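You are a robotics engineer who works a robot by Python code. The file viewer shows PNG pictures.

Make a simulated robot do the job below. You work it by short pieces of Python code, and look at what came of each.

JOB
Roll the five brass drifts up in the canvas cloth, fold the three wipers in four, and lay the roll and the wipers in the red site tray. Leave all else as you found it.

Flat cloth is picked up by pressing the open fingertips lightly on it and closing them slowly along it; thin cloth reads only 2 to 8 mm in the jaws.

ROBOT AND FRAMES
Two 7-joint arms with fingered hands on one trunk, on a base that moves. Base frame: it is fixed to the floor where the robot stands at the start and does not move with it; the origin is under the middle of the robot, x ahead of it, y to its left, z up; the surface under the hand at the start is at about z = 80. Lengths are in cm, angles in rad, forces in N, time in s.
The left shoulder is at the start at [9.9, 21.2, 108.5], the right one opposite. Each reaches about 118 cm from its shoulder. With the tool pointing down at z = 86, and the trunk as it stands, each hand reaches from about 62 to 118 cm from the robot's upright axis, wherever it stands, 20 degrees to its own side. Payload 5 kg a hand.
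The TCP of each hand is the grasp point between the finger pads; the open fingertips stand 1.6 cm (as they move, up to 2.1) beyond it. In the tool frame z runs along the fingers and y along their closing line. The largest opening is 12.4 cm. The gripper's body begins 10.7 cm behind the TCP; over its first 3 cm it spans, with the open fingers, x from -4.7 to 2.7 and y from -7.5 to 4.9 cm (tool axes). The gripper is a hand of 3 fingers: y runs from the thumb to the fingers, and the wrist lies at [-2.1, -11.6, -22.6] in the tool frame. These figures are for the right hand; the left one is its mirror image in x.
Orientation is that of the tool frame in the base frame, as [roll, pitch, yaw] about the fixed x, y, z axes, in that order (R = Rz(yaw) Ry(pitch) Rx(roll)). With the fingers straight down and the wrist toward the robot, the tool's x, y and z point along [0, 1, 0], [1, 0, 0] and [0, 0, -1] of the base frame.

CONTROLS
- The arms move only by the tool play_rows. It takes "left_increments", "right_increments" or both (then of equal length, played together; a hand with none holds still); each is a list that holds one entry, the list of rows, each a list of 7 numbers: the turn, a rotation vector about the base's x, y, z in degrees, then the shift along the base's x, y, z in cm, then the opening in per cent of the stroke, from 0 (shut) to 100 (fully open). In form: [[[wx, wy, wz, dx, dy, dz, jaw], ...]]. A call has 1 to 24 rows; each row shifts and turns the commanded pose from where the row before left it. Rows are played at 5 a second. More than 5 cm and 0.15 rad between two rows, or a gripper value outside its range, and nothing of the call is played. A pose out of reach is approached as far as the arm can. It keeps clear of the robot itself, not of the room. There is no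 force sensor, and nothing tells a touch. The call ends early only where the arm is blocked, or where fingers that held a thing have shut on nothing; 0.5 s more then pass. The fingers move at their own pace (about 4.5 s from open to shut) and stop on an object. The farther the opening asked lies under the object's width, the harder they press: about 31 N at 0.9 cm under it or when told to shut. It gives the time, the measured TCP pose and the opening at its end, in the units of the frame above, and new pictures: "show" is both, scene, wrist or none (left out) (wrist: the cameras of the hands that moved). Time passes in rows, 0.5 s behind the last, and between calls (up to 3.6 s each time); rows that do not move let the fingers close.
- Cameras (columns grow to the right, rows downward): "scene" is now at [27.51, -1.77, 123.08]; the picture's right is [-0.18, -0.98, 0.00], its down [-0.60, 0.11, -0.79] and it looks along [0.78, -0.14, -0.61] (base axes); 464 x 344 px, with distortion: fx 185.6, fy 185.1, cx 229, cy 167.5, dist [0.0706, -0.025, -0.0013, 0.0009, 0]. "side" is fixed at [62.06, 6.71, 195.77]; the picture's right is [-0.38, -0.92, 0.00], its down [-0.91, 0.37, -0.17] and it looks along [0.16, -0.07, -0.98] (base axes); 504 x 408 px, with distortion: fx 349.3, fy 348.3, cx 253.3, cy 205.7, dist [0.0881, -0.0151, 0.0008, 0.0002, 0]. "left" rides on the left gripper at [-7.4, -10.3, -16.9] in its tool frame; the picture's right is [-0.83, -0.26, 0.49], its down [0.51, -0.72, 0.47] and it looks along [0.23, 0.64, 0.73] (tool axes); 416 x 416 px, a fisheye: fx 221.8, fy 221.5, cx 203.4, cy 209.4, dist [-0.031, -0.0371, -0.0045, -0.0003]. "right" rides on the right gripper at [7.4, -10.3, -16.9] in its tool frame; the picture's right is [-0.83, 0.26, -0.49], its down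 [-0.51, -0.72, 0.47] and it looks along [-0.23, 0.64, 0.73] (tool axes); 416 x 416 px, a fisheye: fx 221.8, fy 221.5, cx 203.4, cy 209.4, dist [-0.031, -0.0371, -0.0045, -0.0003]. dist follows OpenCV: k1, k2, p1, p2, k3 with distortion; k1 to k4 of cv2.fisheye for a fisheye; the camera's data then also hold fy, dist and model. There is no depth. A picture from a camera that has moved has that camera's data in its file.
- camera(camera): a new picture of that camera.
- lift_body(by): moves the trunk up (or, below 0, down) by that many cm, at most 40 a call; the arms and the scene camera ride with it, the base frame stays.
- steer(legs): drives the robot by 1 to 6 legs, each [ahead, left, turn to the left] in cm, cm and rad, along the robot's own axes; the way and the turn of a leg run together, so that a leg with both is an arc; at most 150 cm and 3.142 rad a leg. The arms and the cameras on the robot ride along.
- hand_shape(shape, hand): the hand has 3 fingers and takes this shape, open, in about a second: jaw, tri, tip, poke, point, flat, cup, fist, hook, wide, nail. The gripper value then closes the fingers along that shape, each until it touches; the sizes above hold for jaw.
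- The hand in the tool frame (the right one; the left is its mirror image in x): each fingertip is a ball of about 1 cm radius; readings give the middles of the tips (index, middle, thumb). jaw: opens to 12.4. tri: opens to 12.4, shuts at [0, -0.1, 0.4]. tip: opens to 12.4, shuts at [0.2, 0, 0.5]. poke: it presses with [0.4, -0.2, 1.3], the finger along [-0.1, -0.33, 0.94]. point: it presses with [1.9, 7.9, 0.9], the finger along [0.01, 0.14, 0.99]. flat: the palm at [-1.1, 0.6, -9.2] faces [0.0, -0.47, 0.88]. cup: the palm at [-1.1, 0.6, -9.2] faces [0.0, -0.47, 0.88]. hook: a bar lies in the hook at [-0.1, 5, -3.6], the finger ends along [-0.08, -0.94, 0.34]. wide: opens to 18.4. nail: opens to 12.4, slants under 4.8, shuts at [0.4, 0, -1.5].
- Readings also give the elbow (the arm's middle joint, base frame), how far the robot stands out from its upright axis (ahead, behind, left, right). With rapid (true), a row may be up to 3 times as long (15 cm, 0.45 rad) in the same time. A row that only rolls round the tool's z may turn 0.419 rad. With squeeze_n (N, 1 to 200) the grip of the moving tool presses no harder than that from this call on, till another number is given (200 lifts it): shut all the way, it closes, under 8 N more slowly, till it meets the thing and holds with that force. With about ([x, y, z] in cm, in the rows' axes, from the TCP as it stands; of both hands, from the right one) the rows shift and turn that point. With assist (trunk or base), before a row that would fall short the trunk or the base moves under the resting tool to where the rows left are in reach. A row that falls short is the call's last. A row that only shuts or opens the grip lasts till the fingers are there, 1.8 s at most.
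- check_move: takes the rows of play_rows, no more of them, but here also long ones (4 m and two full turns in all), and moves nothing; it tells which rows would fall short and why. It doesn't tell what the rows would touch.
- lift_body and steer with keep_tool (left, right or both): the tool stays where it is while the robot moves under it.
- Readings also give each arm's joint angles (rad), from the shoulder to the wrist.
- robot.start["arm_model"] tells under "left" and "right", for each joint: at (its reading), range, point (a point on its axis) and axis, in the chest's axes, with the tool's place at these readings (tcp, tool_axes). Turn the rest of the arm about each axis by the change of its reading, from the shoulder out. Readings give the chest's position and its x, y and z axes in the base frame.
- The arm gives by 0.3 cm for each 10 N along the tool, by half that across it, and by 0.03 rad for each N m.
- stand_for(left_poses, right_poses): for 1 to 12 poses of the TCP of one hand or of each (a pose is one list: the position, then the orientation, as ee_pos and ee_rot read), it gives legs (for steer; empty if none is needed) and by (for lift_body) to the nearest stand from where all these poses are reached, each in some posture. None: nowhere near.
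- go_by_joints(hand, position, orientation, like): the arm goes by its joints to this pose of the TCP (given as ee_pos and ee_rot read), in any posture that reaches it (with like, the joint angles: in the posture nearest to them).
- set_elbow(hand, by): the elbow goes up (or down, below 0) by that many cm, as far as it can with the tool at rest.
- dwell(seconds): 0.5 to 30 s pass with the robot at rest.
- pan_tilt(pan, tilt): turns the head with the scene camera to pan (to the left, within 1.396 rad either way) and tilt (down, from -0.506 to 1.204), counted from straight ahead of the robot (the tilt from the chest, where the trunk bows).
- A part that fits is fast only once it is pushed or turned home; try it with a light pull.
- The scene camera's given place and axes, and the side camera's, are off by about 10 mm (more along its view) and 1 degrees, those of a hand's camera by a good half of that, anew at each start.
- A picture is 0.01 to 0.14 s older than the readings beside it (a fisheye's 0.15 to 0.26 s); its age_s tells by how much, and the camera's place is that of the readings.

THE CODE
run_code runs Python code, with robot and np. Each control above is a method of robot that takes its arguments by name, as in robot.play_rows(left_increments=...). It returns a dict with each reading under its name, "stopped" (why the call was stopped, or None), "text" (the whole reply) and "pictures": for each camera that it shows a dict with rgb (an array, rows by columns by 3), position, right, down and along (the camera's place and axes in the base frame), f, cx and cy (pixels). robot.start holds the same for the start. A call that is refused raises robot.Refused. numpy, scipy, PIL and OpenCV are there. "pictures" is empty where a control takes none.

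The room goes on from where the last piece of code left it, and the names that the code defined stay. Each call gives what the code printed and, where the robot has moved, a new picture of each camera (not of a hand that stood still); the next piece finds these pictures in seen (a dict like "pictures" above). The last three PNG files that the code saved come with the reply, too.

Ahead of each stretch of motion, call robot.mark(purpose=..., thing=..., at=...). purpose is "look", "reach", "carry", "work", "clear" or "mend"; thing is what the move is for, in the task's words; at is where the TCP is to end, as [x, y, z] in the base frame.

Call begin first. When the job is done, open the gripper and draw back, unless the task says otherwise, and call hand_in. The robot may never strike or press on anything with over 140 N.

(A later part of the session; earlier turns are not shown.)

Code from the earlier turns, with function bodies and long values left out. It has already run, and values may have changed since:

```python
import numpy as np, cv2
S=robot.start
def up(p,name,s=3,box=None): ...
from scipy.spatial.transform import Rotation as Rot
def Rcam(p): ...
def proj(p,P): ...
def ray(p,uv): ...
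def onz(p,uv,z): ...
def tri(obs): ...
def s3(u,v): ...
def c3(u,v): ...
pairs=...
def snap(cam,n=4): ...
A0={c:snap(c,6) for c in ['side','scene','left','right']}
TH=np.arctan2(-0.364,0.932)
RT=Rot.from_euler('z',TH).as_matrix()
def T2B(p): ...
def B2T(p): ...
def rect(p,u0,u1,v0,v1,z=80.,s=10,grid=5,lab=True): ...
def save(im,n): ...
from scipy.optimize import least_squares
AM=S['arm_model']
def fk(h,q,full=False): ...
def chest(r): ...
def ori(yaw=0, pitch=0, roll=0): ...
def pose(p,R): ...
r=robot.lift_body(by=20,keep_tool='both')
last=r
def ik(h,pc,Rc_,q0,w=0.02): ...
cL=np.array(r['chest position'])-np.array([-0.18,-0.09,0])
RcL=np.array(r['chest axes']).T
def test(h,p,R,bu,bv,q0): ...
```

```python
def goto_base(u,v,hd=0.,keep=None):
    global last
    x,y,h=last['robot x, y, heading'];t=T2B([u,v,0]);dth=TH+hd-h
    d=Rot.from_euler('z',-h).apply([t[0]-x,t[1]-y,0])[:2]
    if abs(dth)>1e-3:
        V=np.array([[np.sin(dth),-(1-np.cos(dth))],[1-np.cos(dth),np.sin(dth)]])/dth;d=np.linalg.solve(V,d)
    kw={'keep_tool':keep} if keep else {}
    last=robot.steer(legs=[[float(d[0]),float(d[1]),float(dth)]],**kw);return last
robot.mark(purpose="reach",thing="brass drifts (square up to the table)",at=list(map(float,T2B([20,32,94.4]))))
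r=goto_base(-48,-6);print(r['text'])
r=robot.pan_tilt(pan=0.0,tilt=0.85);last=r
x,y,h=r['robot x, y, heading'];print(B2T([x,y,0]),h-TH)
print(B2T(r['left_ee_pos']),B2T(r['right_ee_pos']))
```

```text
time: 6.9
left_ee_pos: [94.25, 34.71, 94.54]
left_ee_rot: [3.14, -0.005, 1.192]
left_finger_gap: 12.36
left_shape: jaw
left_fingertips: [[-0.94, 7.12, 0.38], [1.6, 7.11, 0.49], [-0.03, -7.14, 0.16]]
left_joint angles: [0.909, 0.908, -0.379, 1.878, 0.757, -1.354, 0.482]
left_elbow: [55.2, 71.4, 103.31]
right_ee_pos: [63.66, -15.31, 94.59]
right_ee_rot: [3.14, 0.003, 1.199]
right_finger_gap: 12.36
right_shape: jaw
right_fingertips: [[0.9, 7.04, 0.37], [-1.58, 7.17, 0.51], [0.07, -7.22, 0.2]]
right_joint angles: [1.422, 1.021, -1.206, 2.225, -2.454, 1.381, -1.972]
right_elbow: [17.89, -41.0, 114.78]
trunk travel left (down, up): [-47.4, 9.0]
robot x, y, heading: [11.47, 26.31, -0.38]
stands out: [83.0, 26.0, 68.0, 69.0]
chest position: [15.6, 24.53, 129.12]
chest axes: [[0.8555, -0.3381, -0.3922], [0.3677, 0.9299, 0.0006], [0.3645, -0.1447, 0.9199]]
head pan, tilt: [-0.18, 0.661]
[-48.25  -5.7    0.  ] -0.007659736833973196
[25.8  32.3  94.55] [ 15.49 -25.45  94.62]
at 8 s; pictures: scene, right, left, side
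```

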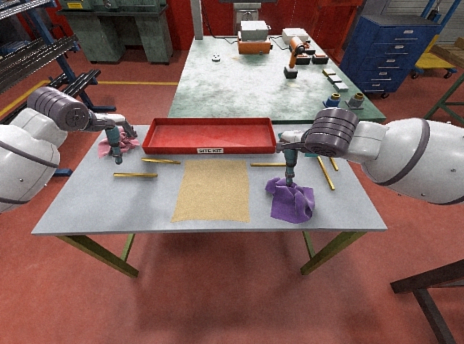

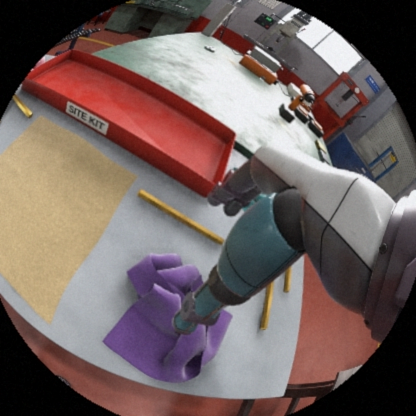

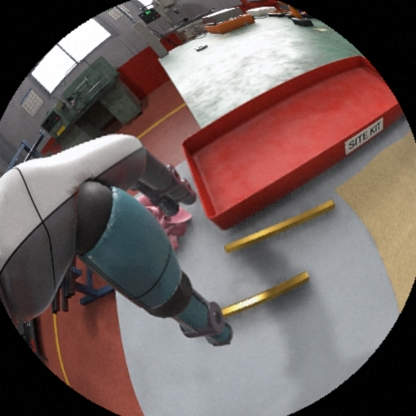

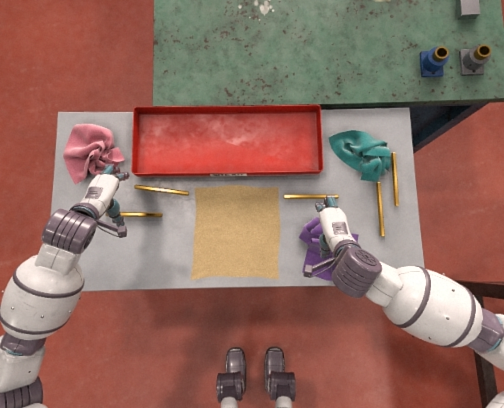

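```python
A1={c:snap(c,6) for c in ['side','scene','left','right']};R1=last
def tool(r,h): return np.array(r[h+'_ee_pos']),Rot.from_euler('xyz',r[h+'_ee_rot']).as_matrix()
def tips(r,h):
    p,R=tool(r,h);return p+np.array(r[h+'_fingertips'])@R.T
def over(p,pts,s=3,box=None,rad=None):
    im=p['rgb'];box=box or (0,0,im.shape[1],im.shape[0])
    im=cv2.resize(im[box[1]:box[3],box[0]:box[2]],None,fx=s,fy=s,interpolation=cv2.INTER_CUBIC)
    if len(pts):
      for P,q in zip(np.atleast_2d(pts),proj(p,pts)):
        c=(int(round((q[0]-box[0]+.5)*s-.5)),int(round((q[1]-box[1]+.5)*s-.5)))
        cv2.drawMarker(im,c,(0,255,0),cv2.MARKER_CROSS,7,1)
        if rad: cv2.circle(im,c,int(rad*p['f']*s/np.linalg.norm(P-p['position'])),(0,255,0),1)
    return im
tp=np.vstack([tips(R1,'left'),tips(R1,'right')])
save(over(A1['left'],tp,3,rad=1),'a.png');save(over(A1['right'],tp,3,rad=1),'b.png')
save(over(A1['scene'],tp,4,(25,90,395,245),rad=1),'c.png')
```

```text
at 8 s; pictures: a.png, b.png, c.png
```

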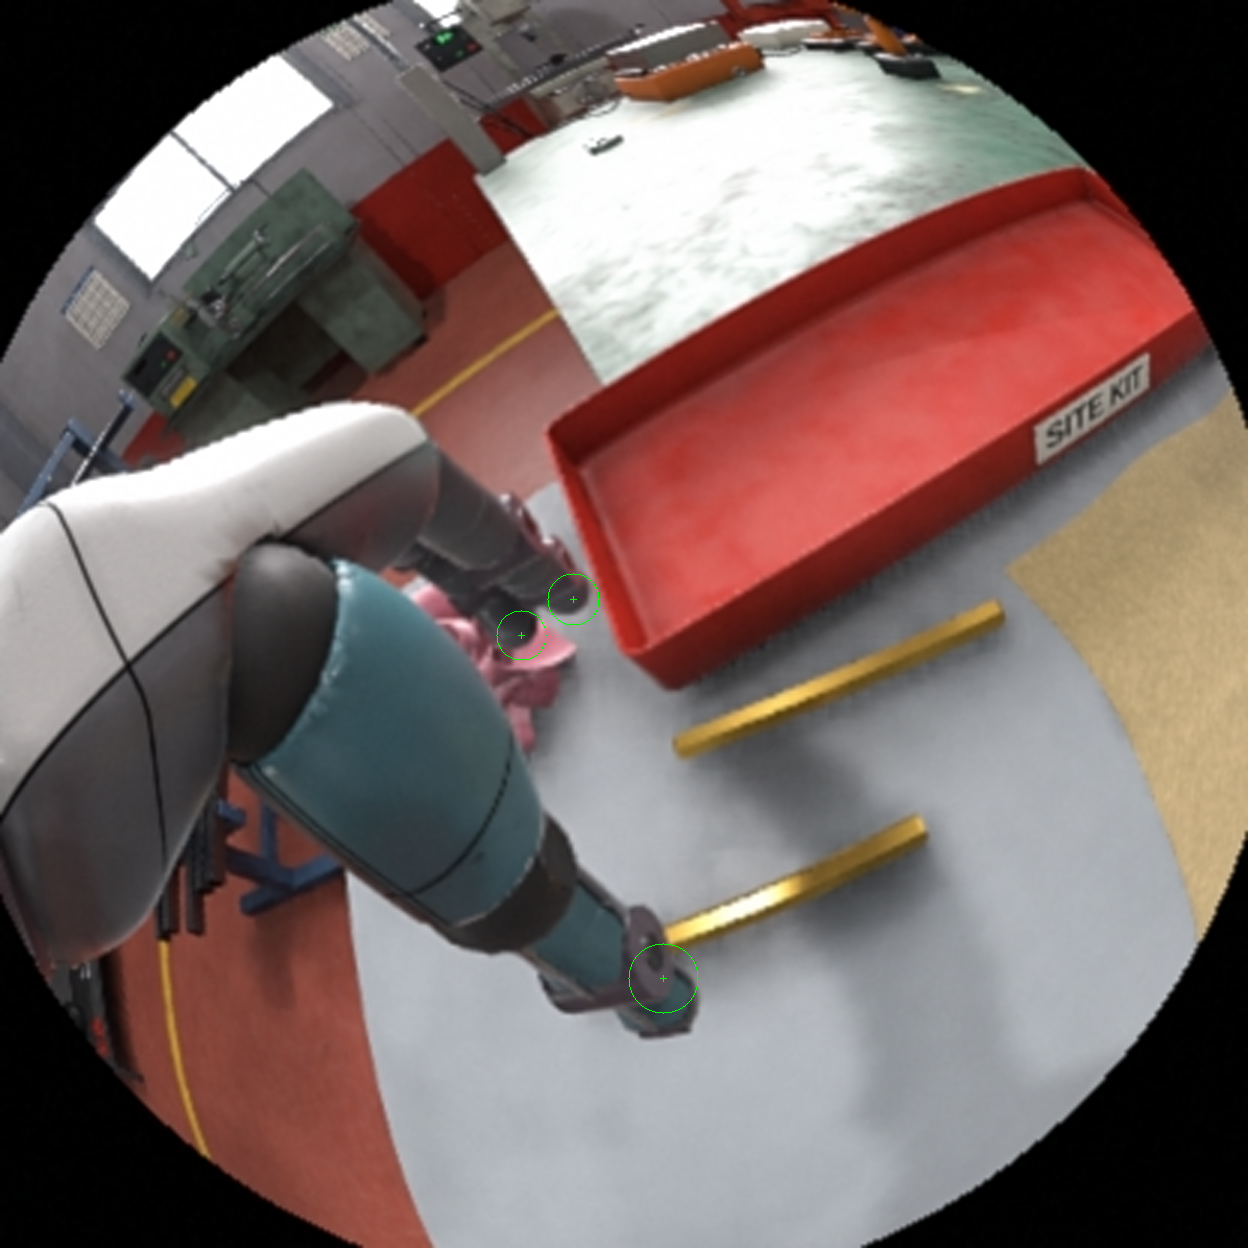

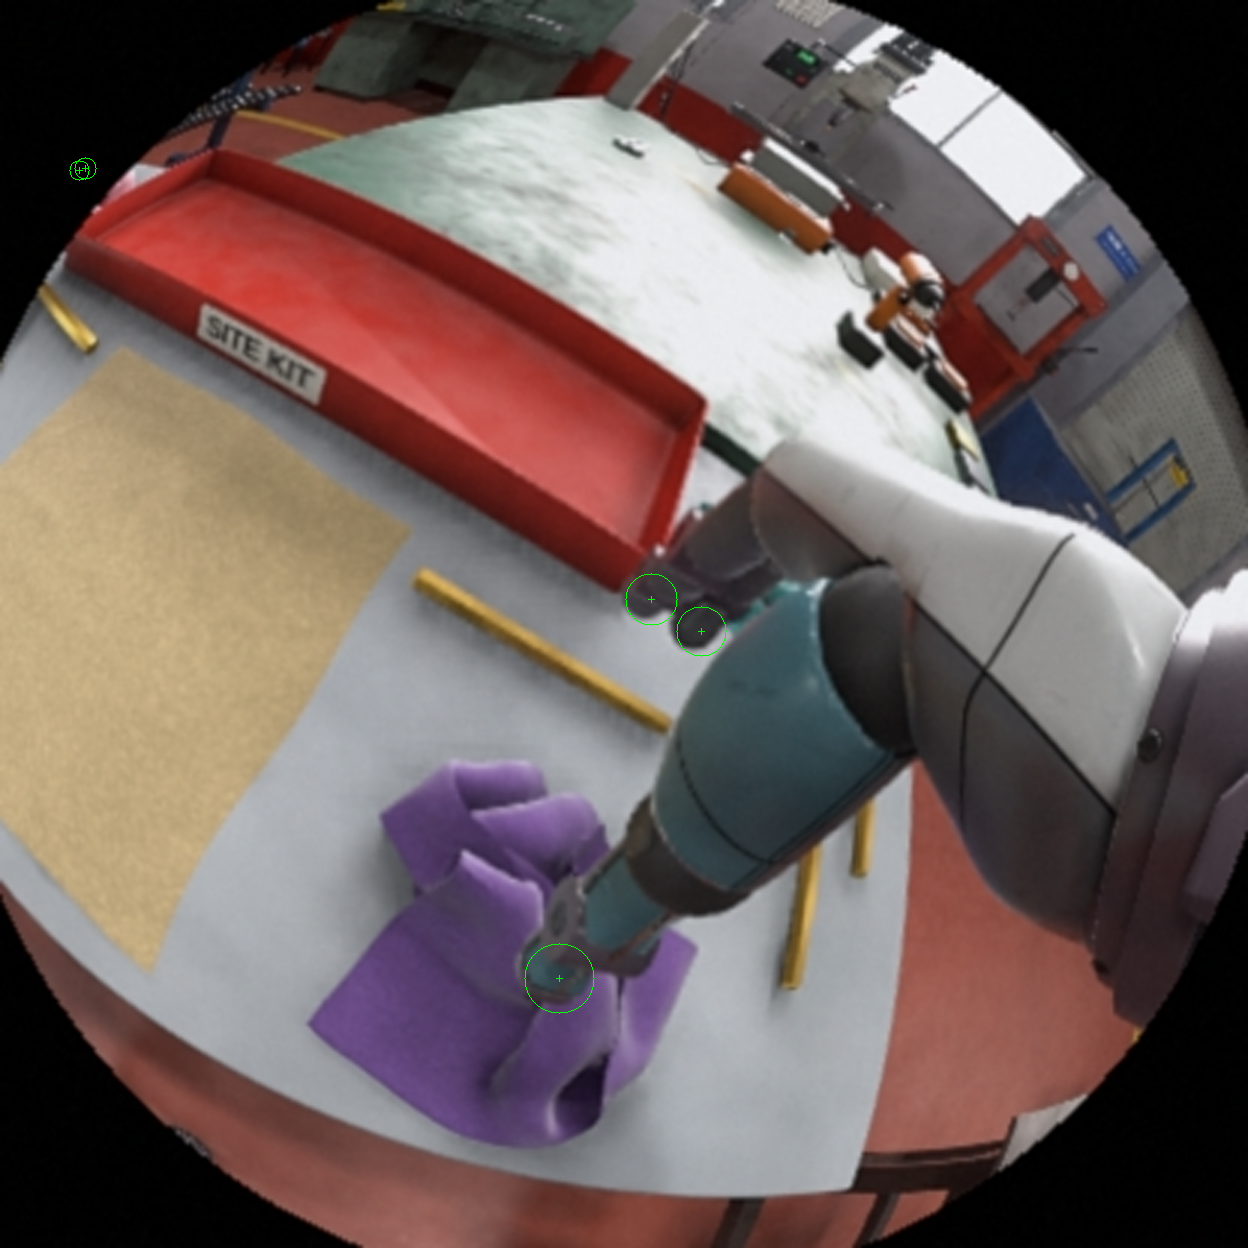

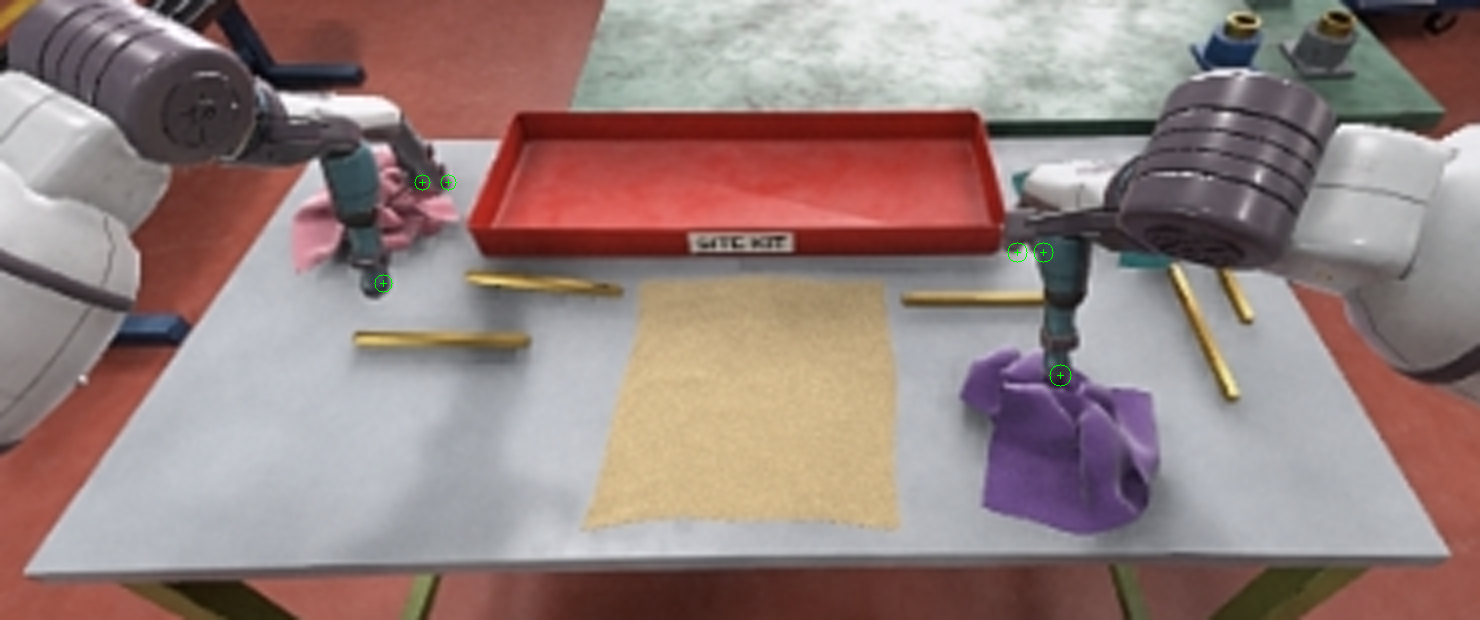

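```python
def z3(u,v): return ((u+.5)/3-.5,(v+.5)/3-.5)
def z4(u,v): return ((u+.5)/4-.5+25,(v+.5)/4-.5+90)
OB=[]
def add(cam,p,d,f):
    for k,uv in d.items(): OB.append((cam,p,k,np.array(f(*uv))))
add('left',A1['left'],dict(cFL=(1005,570),d2L=(678,748),d2R=(998,611),d1R=(921,827),lTL=(1034,427),lBL=(1037,465),lTR=(1149,353),lBR=(1149,391),yFL=(548,430),yNL=(636,657),yFR=(1087,168),Li=(565,589),Lm=(511,622),Lt=(660,1000)),z3)
add('right',A1['right'],dict(cFL=(124,348),cFR=(411,530),cNR=(152,975),d3L=(420,577),d2R=(92,346),d4N=(790,987),d5N=(860,874),purp=(308,1023),purp2=(697,947),lTL=(202,304),lBL=(196,336),lTR=(327,370),lBR=(317,405),yFL=(216,149),yFR=(708,400),tNR=(851,1187),Ri=(648,594),Rm=(697,622),Rt=(555,968)),z3)
add('scene',A1['scene'],dict(cFL=(642,282),cFR=(883,283),cNR=(899,528),cNL=(583,529),d1L=(355,339),d1R=(530,341),d2L=(467,276),d2R=(623,291),d3L=(902,298),d4N=(1234,398),d5N=(1248,320),purp=(982,505),purp2=(1152,391),tNL=(26,574),tNR=(1450,554),lTL=(688,233),lBL=(691,252),lTR=(794,233),lBR=(794,252),yFL=(517,113),yFR=(978,111),yNL=(468,228),Lt=(373,284),Rt=(1058,374)),z4)
add('left',A0['left'],dict(cFL=(932,396),cNL=(1032,892),d2L=(657,464),d2R=(910,417),d1R=(796,536),lTL=(976,301),lBL=(983,338),lTR=(1113,285),lBR=(1115,318),tNL=(317,934),yNL=(637,387),yFL=(646,252)),z3)
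add('right',A0['right'],dict(cFL=(271,291),cFR=(467,520),cNR=(63,776),d3L=(453,557),d2R=(239,279),d1R=(143,262),d1L=(122,203),d2L=(205,202),d4N=(690,1083),d5N=(818,1000),purp=(173,888),purp2=(598,1002),lTL=(346,273),lBL=(334,303),lTR=(436,359),lBR=(421,389)),z3)
add('side',A0['side'],{**{k:v[0] for k,v in pairs.items()},'tNL':(41,637),'yFL':(311,83),'yFR':(872,74),'yNL':(305,278)},s3)
add('scene',A0['scene'],{**{k:v[1] for k,v in pairs.items()},'tNR':(1243,860),'d4N':(992,641),'lTL':(515,435),'lBL':(518,457),'lTR':(604,446),'lBR':(604,466)},z3)
known=dict(zip(['Li','Lm','Lt','Ri','Rm','Rt'],tp))
CAL={c:np.zeros(6) for c in ['side','scene','left','right']}
def cal(p,c,d=None):
    d=CAL[c] if d is None else d
    if p.get('cal'): return p
    R=Rcam(p);q=dict(p);q['position']=np.asarray(p['position'])+d[:3]@R
    Rn=Rot.from_rotvec(d[3:]).as_matrix().T@R
    q['right'],q['down'],q['along']=Rn;q['cal']=True;return q
names=sorted({k for _,_,k,_ in OB if k not in known})
X0=np.array([tri([(p,uv) for c,p,k,uv in OB if k==n])[0] for n in names])
cams=['side','scene','left','right'];pics=[];
for c,p,k,uv in OB:
    if not any(p is q for q in pics): pics.append(p)
hz={'c':.15,'t':0,'d':.6}
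def res(x):
    D=x[:24].reshape(4,6);zt=x[24];J=x[25:25+3*len(pics)].reshape(-1,3);X=x[25+3*len(pics):].reshape(-1,3);o=[]
    cp={}
    for c,p,k,uv in OB:
        i=[p is q for q in pics].index(True)
        if i not in cp: cp[i]=cal(p,c,D[cams.index(c)])
        P=known[k] if k in known else X[names.index(k)]
        if not(k in known and c!='scene'): P=P-J[i]
        o+=list((proj(cp[i],P)[0]-uv)/(1.5 if k in known else .6))
    for i,c in enumerate(cams):
        s=1 if i<2 else .55
        o+=list(D[i,:3]/(.7*s))+list(D[i,3:]/(.012*s))
    o+=list(J.ravel()/.18)
    for n,P in zip(names,X):
        if n[0] in hz: o.append((P[2]-zt-hz[n[0]])/.1)
        if n=='purp': o.append((P[2]-zt-.2)/.1)
    return np.array(o)
x0=np.r_[np.zeros(24),80,np.zeros(3*len(pics)),X0.ravel()]
sol=least_squares(res,x0,loss='soft_l1',x_scale='jac',max_nfev=30)
D=sol.x[:24].reshape(4,6);print(np.c_[D[:,:3],np.degrees(D[:,3:])],sol.x[24],np.sqrt(np.mean(sol.fun**2)))
print(sol.x[25:25+3*len(pics)].reshape(-1,3))
for n,P in zip(names,sol.x[25+3*len(pics):].reshape(-1,3)): print(n,B2T(P))
for i,c in enumerate(cams): CAL[c]=D[i]
for (c,p,k,uv),e in zip(OB,sol.fun[:2*len(OB)].reshape(-1,2)):
    if np.abs(e).max()>2 or k in known: print(c,k,e)
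```

```text
[[-0.17 -0.09  0.79 -0.48  0.04  0.1 ]
 [-0.02  0.01 -0.01 -0.46  0.35  0.61]
 [ 0.15  0.21  1.7  -0.35 -0.04 -0.71]
 [ 0.11  0.15 -0.31 -0.08  0.21  0.46]] 79.70042549604159 0.6299807940567572
[[-0.03  0.14  0.01]
 [ 0.05 -0.14  0.07]
 [ 0.02  0.01  0.02]
 [ 0.06 -0.1  -0.12]
 [-0.03  0.05  0.11]
 [ 0.02  0.01 -0.03]
 [-0.02 -0.01 -0.02]]
cFL [32.1  13.74 79.77]
cFR [ 31.46 -14.25  79.83]
cNL [ 1.81 14.52 79.86]
cNR [  1.38 -13.52  79.84]
d1L [23.66 42.55 80.33]
d1R [23.01 24.38 80.3 ]
d2L [32.7 33.6 80.3]
d2R [30.08 15.75 80.35]
d3L [ 28.3  -16.16  80.3 ]
d4N [ 14.57 -47.44  80.3 ]
d5N [ 24.57 -52.85  80.29]
lBL [35.61  8.36 80.87]
lBR [35.61 -3.76 80.82]
lTL [35.74  8.32 83.93]
lTR [35.62 -3.87 83.96]
purp [  3.42 -21.18  79.9 ]
purp2 [ 15.1  -39.57  80.38]
tFR [ 58.72 -59.98  79.7 ]
tNL [-0.69 60.03 79.7 ]
tNR [ -0.94 -59.6   79.71]
yFL [58.43 32.97 84.63]
yFR [ 58.47 -28.7   84.39]
yNL [36.08 32.89 84.68]
left lBL [-0.    2.01]
left yNL [-2.09 -0.14]
left yFR [-2.83  0.03]
left Li [ 0.36 -0.47]
left Lm [0.17 0.49]
left Lt [-0.45 -0.08]
right Ri [-0.61  0.04]
right Rm [-0.38  0.84]
right Rt [0.23 0.04]
scene Lt [ 0.58 -0.49]
scene Rt [-0.35 -1.29]
scene cFL [ 2.3  -0.62]
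at 8 s; pictures: none, as the robot has not moved
```

```python
from scipy.interpolate import PchipInterpolator
from scipy.spatial.transform import Slerp
ZT=79.7
def see(c,n=3): return cal(snap(c,n),c)
def tpose(h,r=None):
    p,R=tool(r or last,h);return B2T(p),RT.T@R
CMD={}
def sync(h,gap=None):
    p,R=tpose(h);CMD[h]=[p,R,gap if gap is not None else (CMD[h][2] if h in CMD else 12.4)]
sync('left');sync('right')
TIPLOG=[]
def samples(h,keys,start=None):
    # keys: (n rows, pos or None, R or None, gap or None); the gap is told from the first row of its key
    p,R,g=start or CMD[h];ts=[0];ps=[np.array(p,float)];Rs=[R];gs=[]
    for k in keys:
        n,kp,kR,kg=(list(k)+[None]*3)[:4]
        ts.append(ts[-1]+n);ps.append(ps[-1] if kp is None else np.array(kp,float));Rs.append(Rs[-1] if kR is None else kR)
        if isinstance(kg,tuple): gs+=list(np.linspace(g,kg[0],n+1)[1:]);g=kg[0]
        else:
            g=g if kg is None else kg;gs+=[g]*n
    t=np.arange(1,ts[-1]+1)
    P=PchipInterpolator([-1e3]+ts+[1e3],np.array([ps[0]]+ps+[ps[-1]]))(t) if len(ts)>2 else ps[0]+np.outer(.5*(t/ts[-1])+.25*(1-np.cos(np.pi*t/ts[-1])),ps[1]-ps[0])
    RR=Slerp(ts,Rot.from_matrix(np.array(Rs)))(t).as_matrix()
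    return [[P[i],RR[i],gs[i]] for i in range(len(t))]
def torows(h,sm,start=None):
    p,R,g=start or CMD[h];rows=[]
    for q,Q,gg in sm:
        w=RT@Rot.from_matrix(Q@R.T).as_rotvec();d=RT@(q-p)
        rows.append([float(x) for x in np.r_[np.degrees(w),d,np.clip(gg/12.4*100,0,100)]]);p,R=q,Q
    return rows
def status():
    for h in ['left','right']:
        p,R=tpose(h);e=Rot.from_matrix(R@CMD[h][1].T).as_rotvec()
        print(h,'at',p,'err',p-CMD[h][0],'rot',np.degrees(e),'gap',last[h+'_finger_gap'],'tips',np.array(last[h+'_fingertips']).ravel(),'q',np.array(last[h+'_joint angles']),'elb',B2T(last[h+'_elbow']))
def play(left=None,right=None,dry=False,raw=False,quiet=False,**kw):
    global last
    sm={h:(k if raw else samples(h,k)) for h,k in [('left',left),('right',right)] if k}
    N=max(len(s) for s in sm.values())
    for h in sm: sm[h]=list(sm[h])+[sm[h][-1]]*(N-len(sm[h]))
    rows={h:torows(h,sm[h]) for h in sm}
    for h in rows:
        a=np.array(rows[h]);ms=np.linalg.norm(a[:,3:6],axis=1).max();mr=np.radians(np.linalg.norm(a[:,:3],axis=1).max())
        if dry: print(h,N,'rows, max step',round(ms,2),round(mr,3))
        elif not kw.get('rapid'): assert ms<4.98 and mr<.149,(h,ms,mr)
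    if dry:
        if N>24:
            ix=np.unique(np.linspace(0,N-1,24).round().astype(int));rows={h:torows(h,[sm[h][i] for i in ix]) for h in sm}
        print(robot.check_move(**{h+'_increments':[rows[h]] for h in rows})['text']);return sm
    for i in range(0,N,24):
        last=robot.play_rows(**{h+'_increments':[rows[h][i:i+24]] for h in rows},**kw)
        for h in sm:
            CMD[h]=list(sm[h][min(i+24,N)-1]);TIPLOG.append((h,last[h+'_finger_gap'],np.array(last[h+'_fingertips'])))
        if last['stopped']:
            print('STOPPED',last['stopped']);print(last['text']);status()
            for h in sm: sync(h)
            raise RuntimeError('stopped')
    if not quiet: status()
    return last
def mark(purpose,thing,p): robot.mark(purpose=purpose,thing=thing,at=[float(x) for x in T2B(p)])
sd=cal(A1['side'],'side')
save(rect(sd,5,50,-60,-10,z=ZT+.6,s=24),'a.png');save(rect(cal(A1['left'],'left'),15,45,5,45,z=ZT+.6,s=30),'b.png')
c,Rc=chest(last)
def ikT(h,p,R,q0):
    c,Rc=chest(last);return ik(h,Rc.T@(T2B(p)-c),Rc.T@RT@R,q0)
qL=np.array(last['left_joint angles'])
qg,e=ikT('right',[28.3,-25.2,93],ori(0),qL);print(qg,e)
q0=np.array(last['right_joint angles'])
for t in np.linspace(0,1,9):
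    p,R,pts=fk('right',q0+(qg-q0)*t,True);print(B2T(c+Rc@p),B2T(c+Rc@(p+R@[7.4,-10.3,-16.9])),B2T(c+Rc@pts[5]),B2T(c+Rc@pts[3]))
print(ikT('right',[33.5,-52.9,81],ori(90),qg),ikT('right',[23.5,-47.5,81],ori(90),qg),ikT('right',[33.5,-52.9,81],ori(-90),qg))
```

```text
[ 1.11  0.66 -0.68  1.88  0.55 -1.49  0.72] 0.00011948440255847298
[ 15.53 -25.48  94.58] [  5.22 -18.   111.44] [  3.93 -27.51 117.13] [-17.75 -66.07 114.79]
[ 13.02 -11.6   98.38] [  7.76 -16.01 118.36] [  5.72 -26.93 117.32] [-16.81 -64.85 113.12]
[ 13.1   -3.09 109.2 ] [ 12.81 -18.71 123.42] [  7.45 -26.48 117.46] [-16.02 -63.56 111.39]
[ 18.14  -2.66 121.13] [ 18.5  -23.7  123.07] [  9.14 -26.18 117.52] [-15.39 -62.22 109.61]
[ 26.89  -9.07 127.46] [ 21.89 -27.1  117.64] [ 10.78 -26.05 117.47] [-14.91 -60.82 107.8 ]
[ 35.31 -18.02 124.76] [ 21.66 -26.65 111.14] [ 12.37 -26.09 117.29] [-14.59 -59.37 105.97]
[ 39.19 -24.8  114.67] [ 19.32 -23.22 107.68] [ 13.89 -26.31 116.93] [-14.43 -57.88 104.12]
[ 36.56 -26.97 102.3 ] [ 17.63 -19.59 108.1 ] [ 15.35 -26.73 116.36] [-14.43 -56.34 102.27]
[ 28.3  -25.19  93.  ] [ 18.   -17.79 109.9 ] [ 16.73 -27.32 115.56] [-14.58 -54.76 100.43]
(array([ 1.42,  0.65, -0.74,  0.63,  1.58, -1.6 , -1.77]), np.float64(0.0030184042071701935)) (array([ 1.25,  0.94, -0.94,  1.25,  1.84, -1.37, -1.49]), np.float64(0.0015754301465700032)) (array([ 1.14,  0.55, -0.56,  1.25,  0.12, -1.85,  1.69]), np.float64(1.9467163410606137e-05))
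at 8 s; pictures: a.png, b.png
```

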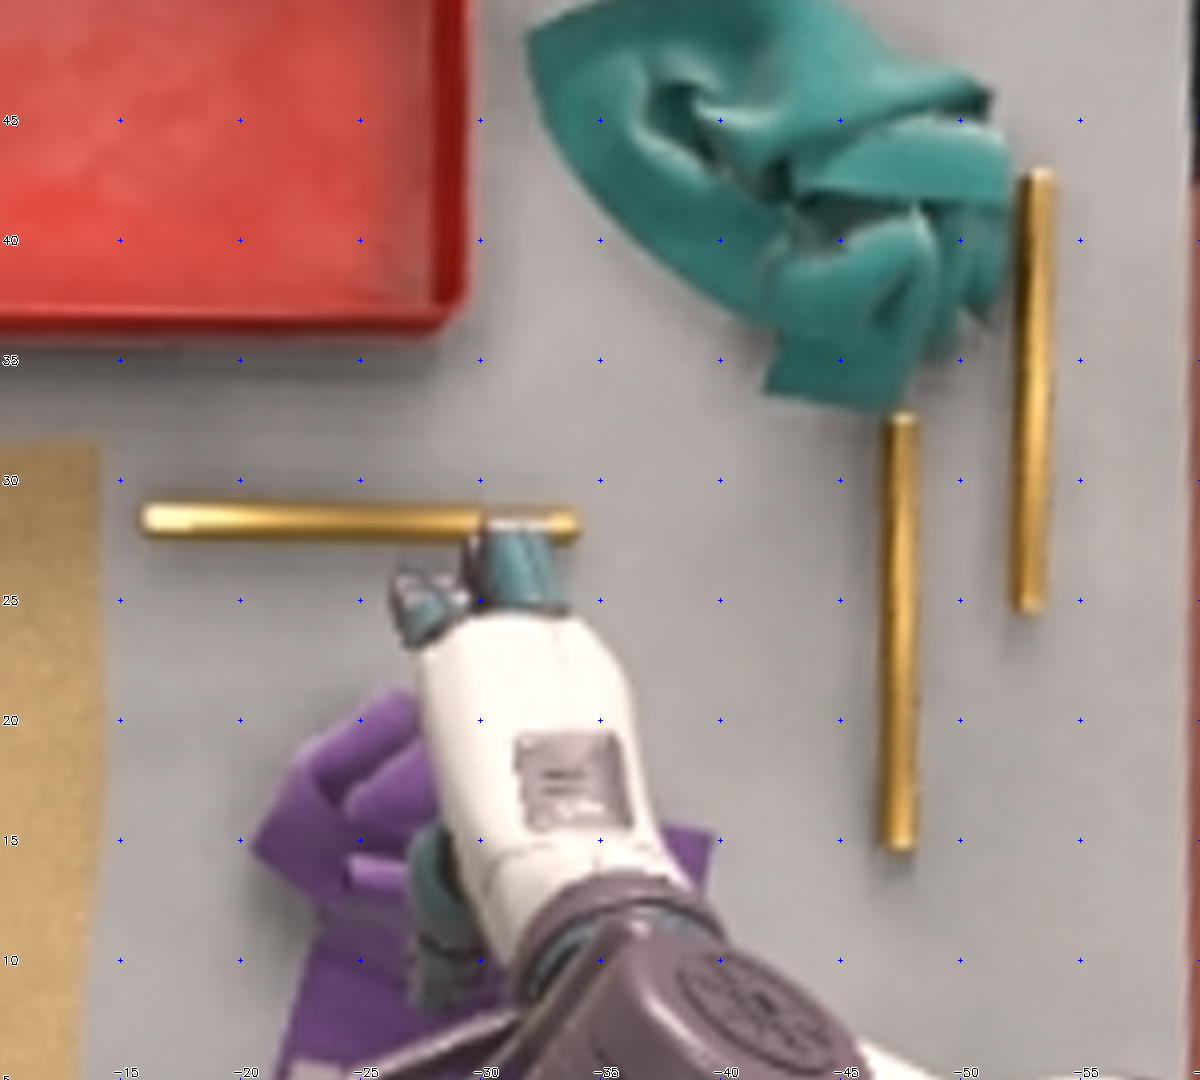

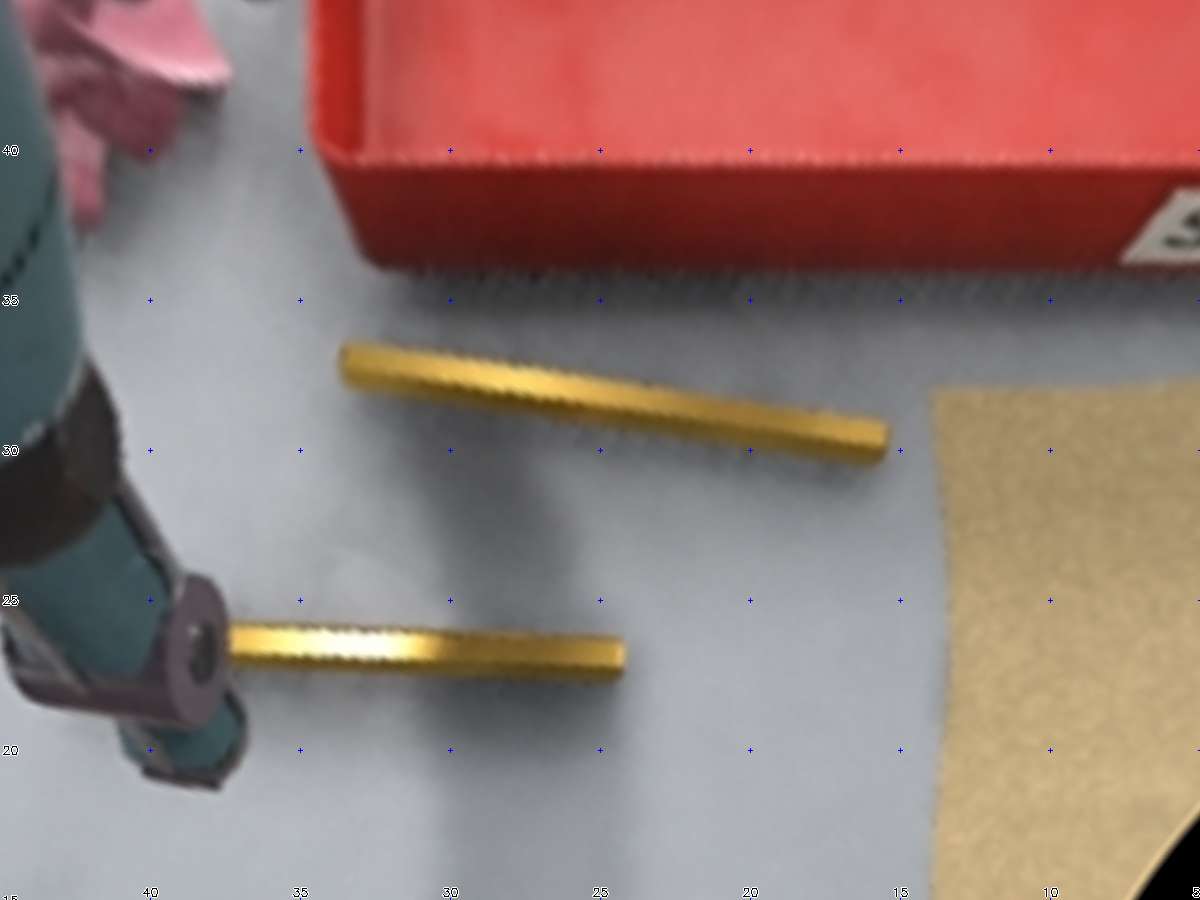

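```python
DR={1:([23.35,33.45],-1.9),2:([31.45,24.65],-8.2),3:([28.25,-25.1],-.6),4:([23.65,-47.5],89.6),5:([33.75,-53.0],88.9)}
def P(xy,h): return np.array([xy[0],xy[1],ZT+h],float)
mark('reach','brass drift',P(DR[3][0],2))
ps=pose(P(DR[3][0],13),ori(DR[3][1]))
last=robot.go_by_joints(hand='right',position=ps[:3],orientation=ps[3:],like=[float(x) for x in qg]);print(last['stopped'],last['time'])
sync('right')
play(left=[(16,P(DR[1][0],3.6),ori(DR[1][1]),3.2)],right=[(8,P(DR[3][0],9.5),ori(DR[3][1]),3.2),(8,P(DR[3][0],3.6))])
B={c:see(c) for c in ['left','right']}
def handview(h,z,p=None,w=9,s=36,c=None):
    p=p or see(h);c=tpose(h)[0] if c is None else c
    im=rect(p,c[0]-w,c[0]+w,c[1]-w,c[1]+w,z=z,s=s,grid=2)
    for t in B2T(tips(last,h)): cv2.circle(im,(int((c[1]+w-t[1])*s),int((c[0]+w-t[0])*s)),s,(0,255,0),1)
    return im
save(np.hstack([handview(h,ZT+.6,B[h],w=11,s=30) for h in ['left','right']]),'a.png')
tp=np.vstack([tips(last,'left'),tips(last,'right')])
save(np.hstack([over(B[h],tp,4,(120,160,290,340),rad=1) for h in ['left','right']]),'b.png')
```

```text
None 14.4
left at [23.36 33.46 83.25] err [ 0.01  0.01 -0.05] rot [ 0.17 -0.1   0.04] gap 3.06 tips [-0.78  2.43  0.44  1.47  2.61  0.54 -0.01 -2.74  0.4 ] q [ 0.72  0.91 -0.38  1.84  0.69 -1.15  0.45] elb [-29.02  52.34 100.5 ]
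right at [ 28.24 -25.18  83.28] err [-0.01 -0.08 -0.02] rot [-0.11  0.09 -0.11] gap 3.15 tips [ 0.76  2.58  0.49 -1.51  2.59  0.5   0.02 -2.77  0.41] q [ 0.99  0.63 -0.69  1.8   0.44 -1.35  0.72] elb [-17.69 -53.41  96.4 ]
at 18 s; pictures: scene, right, left, side, a.png, b.png
```

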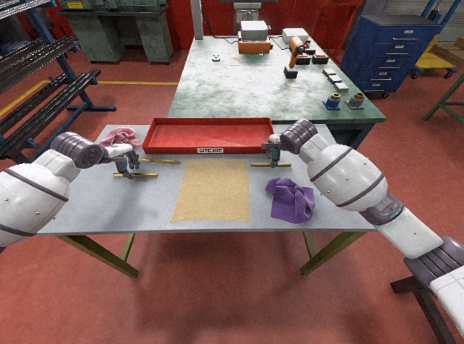

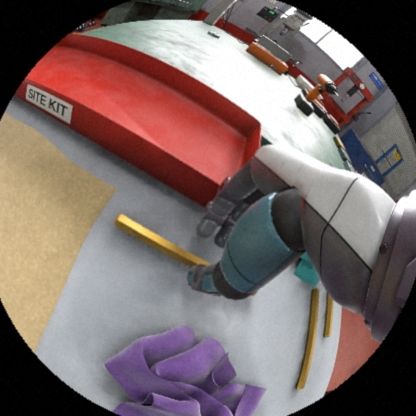

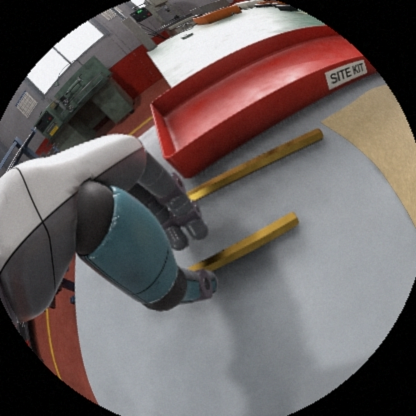

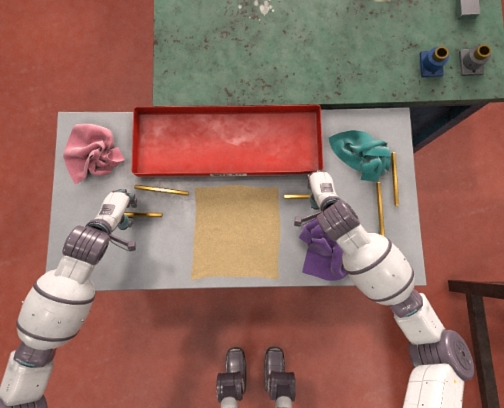

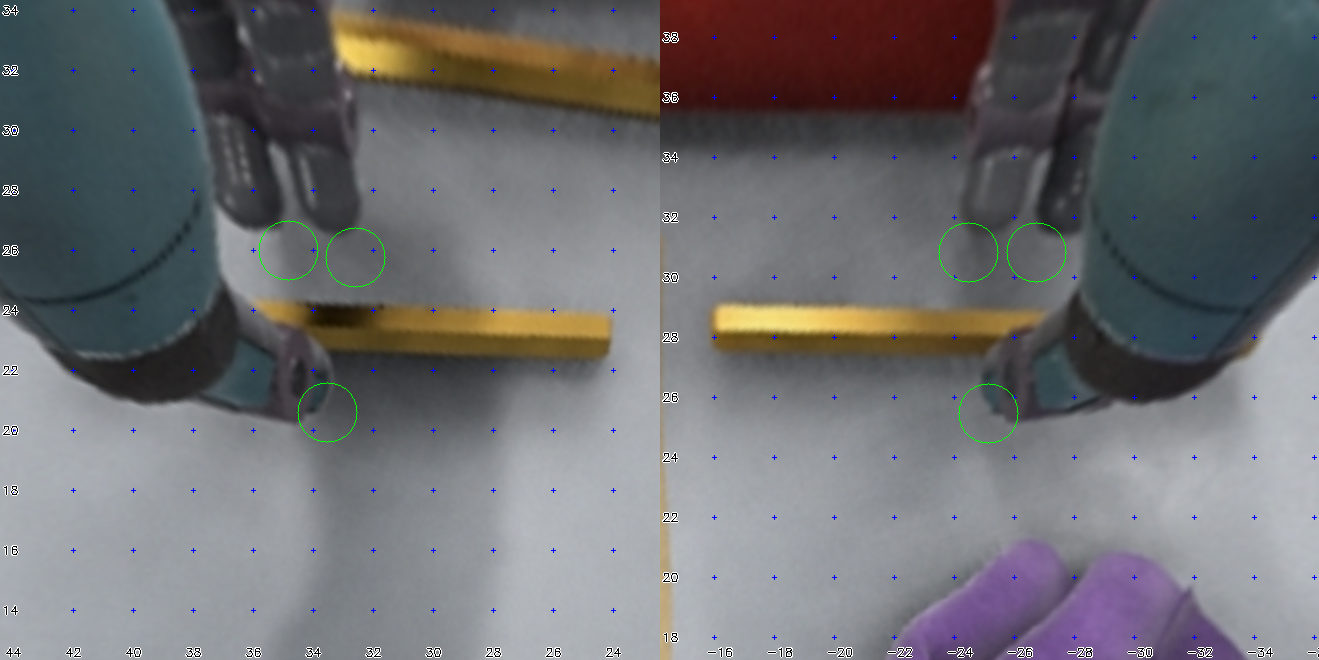

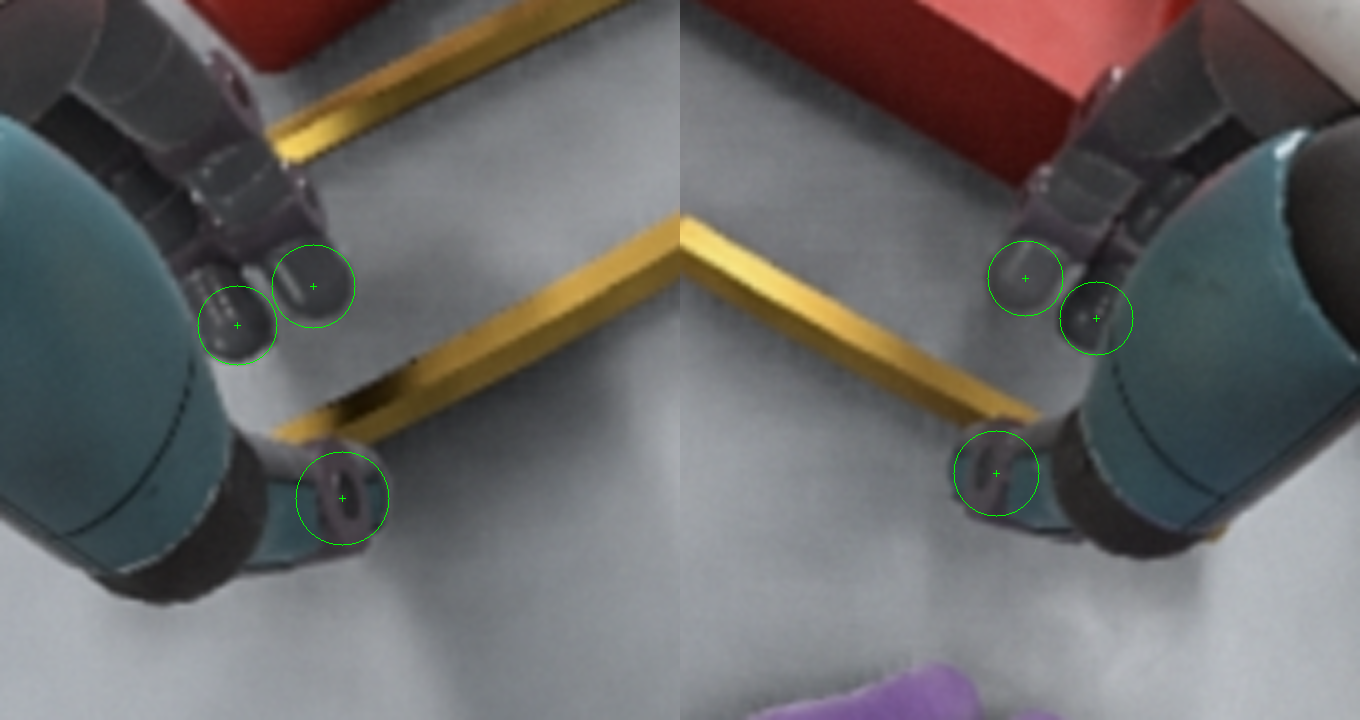

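```python
play(left=[(4,P(DR[1][0],1.3))],right=[(4,P(DR[3][0],1.3))])
```

```text
left at [23.28 33.41 81.89] err [-0.07 -0.04  0.89] rot [-0.01 -0.21 -0.07] gap 3.17 tips [-0.87  2.63  0.55  1.47  2.61  0.54 -0.03 -2.59  0.45] q [ 0.71  0.9  -0.38  1.81  0.68 -1.12  0.45] elb [-29.21  51.94 100.02]
right at [ 28.19 -25.16  81.66] err [-0.06 -0.06  0.66] rot [ 0.17 -0.09 -0.06] gap 3.19 tips [ 0.76  2.58  0.49 -1.51  2.59  0.5   0.07 -2.62  0.38] q [ 0.97  0.63 -0.7   1.78  0.42 -1.31  0.72] elb [-18.17 -53.28  96.21]
at 19 s; pictures: scene, right, left, side
```

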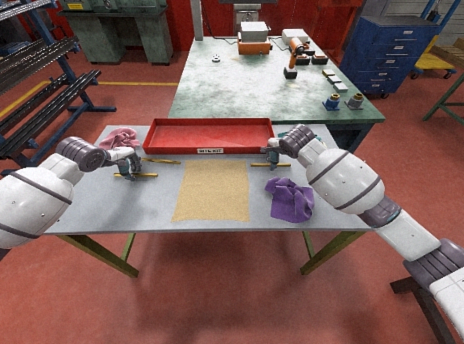

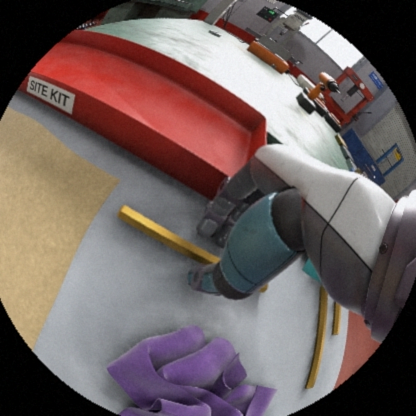

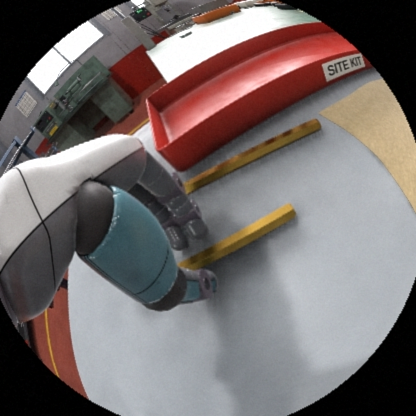

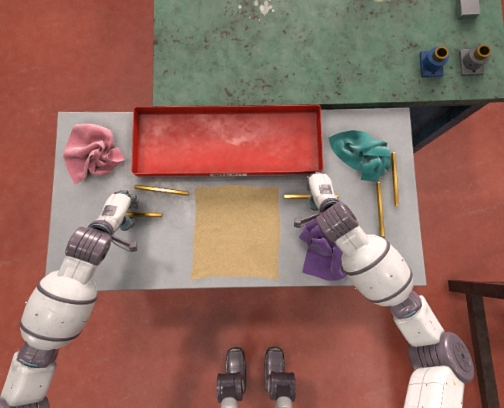

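```python
ZT=80.0
ZC={'left':81.92,'right':81.70}
def Z(h,xy,dz=0): return np.array([xy[0],xy[1],ZC[h]+dz],float)
play(left=[(1,Z('left',DR[1][0],0.0)),(6,None,None,0)],right=[(1,Z('right',DR[3][0],0.0)),(6,None,None,0)])
```

```text
left at [23.33 33.4  82.08] err [-0.02 -0.05  0.16] rot [ 0.17 -0.21  0.04] gap 0.33 tips [-0.89  0.94  0.63  1.58  1.03  0.52 -0.04 -1.67  0.37] q [ 0.71  0.9  -0.38  1.82  0.68 -1.13  0.45] elb [-29.23  52.02 100.12]
right at [ 28.19 -25.16  81.78] err [-0.06 -0.06  0.08] rot [-0.11  0.09 -0.06] gap 0.51 tips [ 0.8   0.95  0.55 -1.51  0.97  0.55  0.05 -1.73  0.43] q [ 0.98  0.63 -0.7   1.78  0.43 -1.32  0.72] elb [-18.15 -53.36  96.19]
at 22 s; pictures: scene, right, left, side
```

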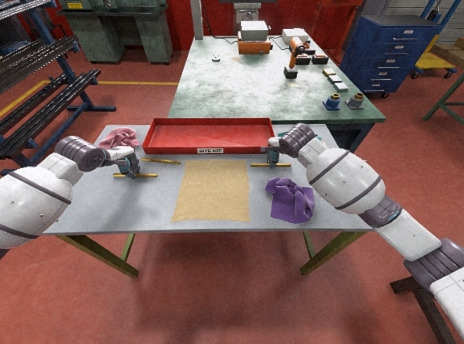

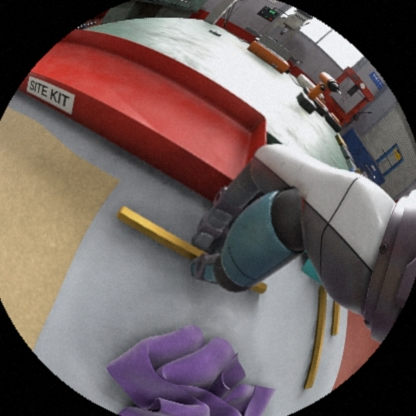

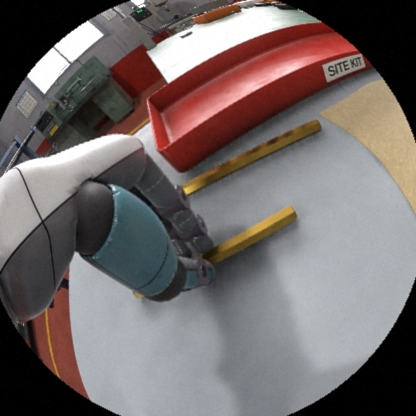

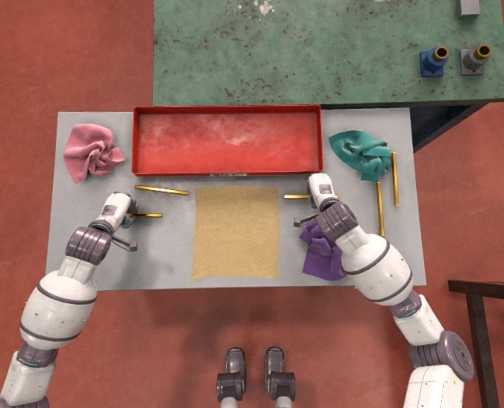

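```python
mark('carry','brass drift',Z('right',[20.5,0],.3))
play(left=[(4,Z('left',DR[1][0],3))],right=[(4,Z('right',DR[3][0],3))])
B={c:see(c) for c in ['left','right']}
tp=np.vstack([tips(last,'left'),tips(last,'right')])
save(np.hstack([over(B['left'],tp,4,(130,170,310,330),rad=1),over(B['right'],tp,4,(105,170,285,330),rad=1)]),'b.png')
```

```text
STOPPED stopped in row 4 (right hand): the held thing left the tool; the commanded pose is now the measured one
time: 23.2
left_ee_pos: [92.4, 36.74, 84.93]
left_ee_rot: [3.14, -0.003, 1.166]
left_finger_gap: 0.0
left_shape: jaw
left_fingertips: [[-0.86, 0.56, 0.47], [1.52, 0.44, 0.43], [0.01, -0.8, 0.28]]
left_joint angles: [0.733, 0.918, -0.37, 1.852, 0.709, -1.175, 0.454]
left_elbow: [50.89, 73.49, 101.0]
right_ee_pos: [75.58, -19.59, 84.73]
right_ee_rot: [-3.14, 0.002, 1.187]
right_finger_gap: 0.0
right_shape: jaw
right_fingertips: [[0.8, 0.52, 0.47], [-1.48, 0.45, 0.4], [-0.01, -0.84, 0.3]]
right_joint angles: [1.0, 0.635, -0.686, 1.817, 0.45, -1.37, 0.717]
right_elbow: [22.82, -29.5, 97.01]
left joints allow a turn about the tool's z of: [3.491, -1.396]
right joints allow a turn about the tool's z of: [1.047, -3.665]
trunk travel left (down, up): [-47.4, 8.9]
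robot x, y, heading: [11.48, 26.34, -0.38]
stands out: [82.0, 26.0, 68.0, 57.0]
chest position: [15.64, 24.67, 129.17]
chest axes: [[0.8559, -0.3384, -0.3911], [0.3677, 0.9299, 0.0], [0.3637, -0.1439, 0.9203]]
head pan, tilt: [0.002, 0.848]
stopped in row 4 (right hand): the held thing left the tool; the commanded pose is now the measured one
left at [23.34 33.42 84.93] err [-0.01 -0.03  0.01] rot [ 0.17 -0.1   0.04] gap 0.0 tips [-0.86  0.56  0.47  1.52  0.44  0.43  0.01 -0.8   0.28] q [ 0.73  0.92 -0.37  1.85  0.71 -1.18  0.45] elb [-28.69  52.55 101.  ]
right at [ 28.17 -25.17  84.73] err [-0.08 -0.07  0.03] rot [-0.11  0.09 -0.06] gap 0.0 tips [ 0.8   0.52  0.47 -1.48  0.45  0.4  -0.01 -0.84  0.3 ] q [ 1.    0.64 -0.69  1.82  0.45 -1.37  0.72] elb [-17.37 -53.59  97.01]
Traceback (most recent call last):
  File "code14", line 3, in <module>
    play(left=[(4,Z('left',DR[1][0],3))],right=[(4,Z('right',DR[3][0],3))])
    ~~~~^^^^^^^^^^^^^^^^^^^^^^^^^^^^^^^^^^^^^^^^^^^^^^^^^^^^^^^^^^^^^^^^^^^
  File "code10", line 57, in play
    raise RuntimeError('stopped')
RuntimeError: stopped
at 23 s; pictures: scene, right, left, side
```

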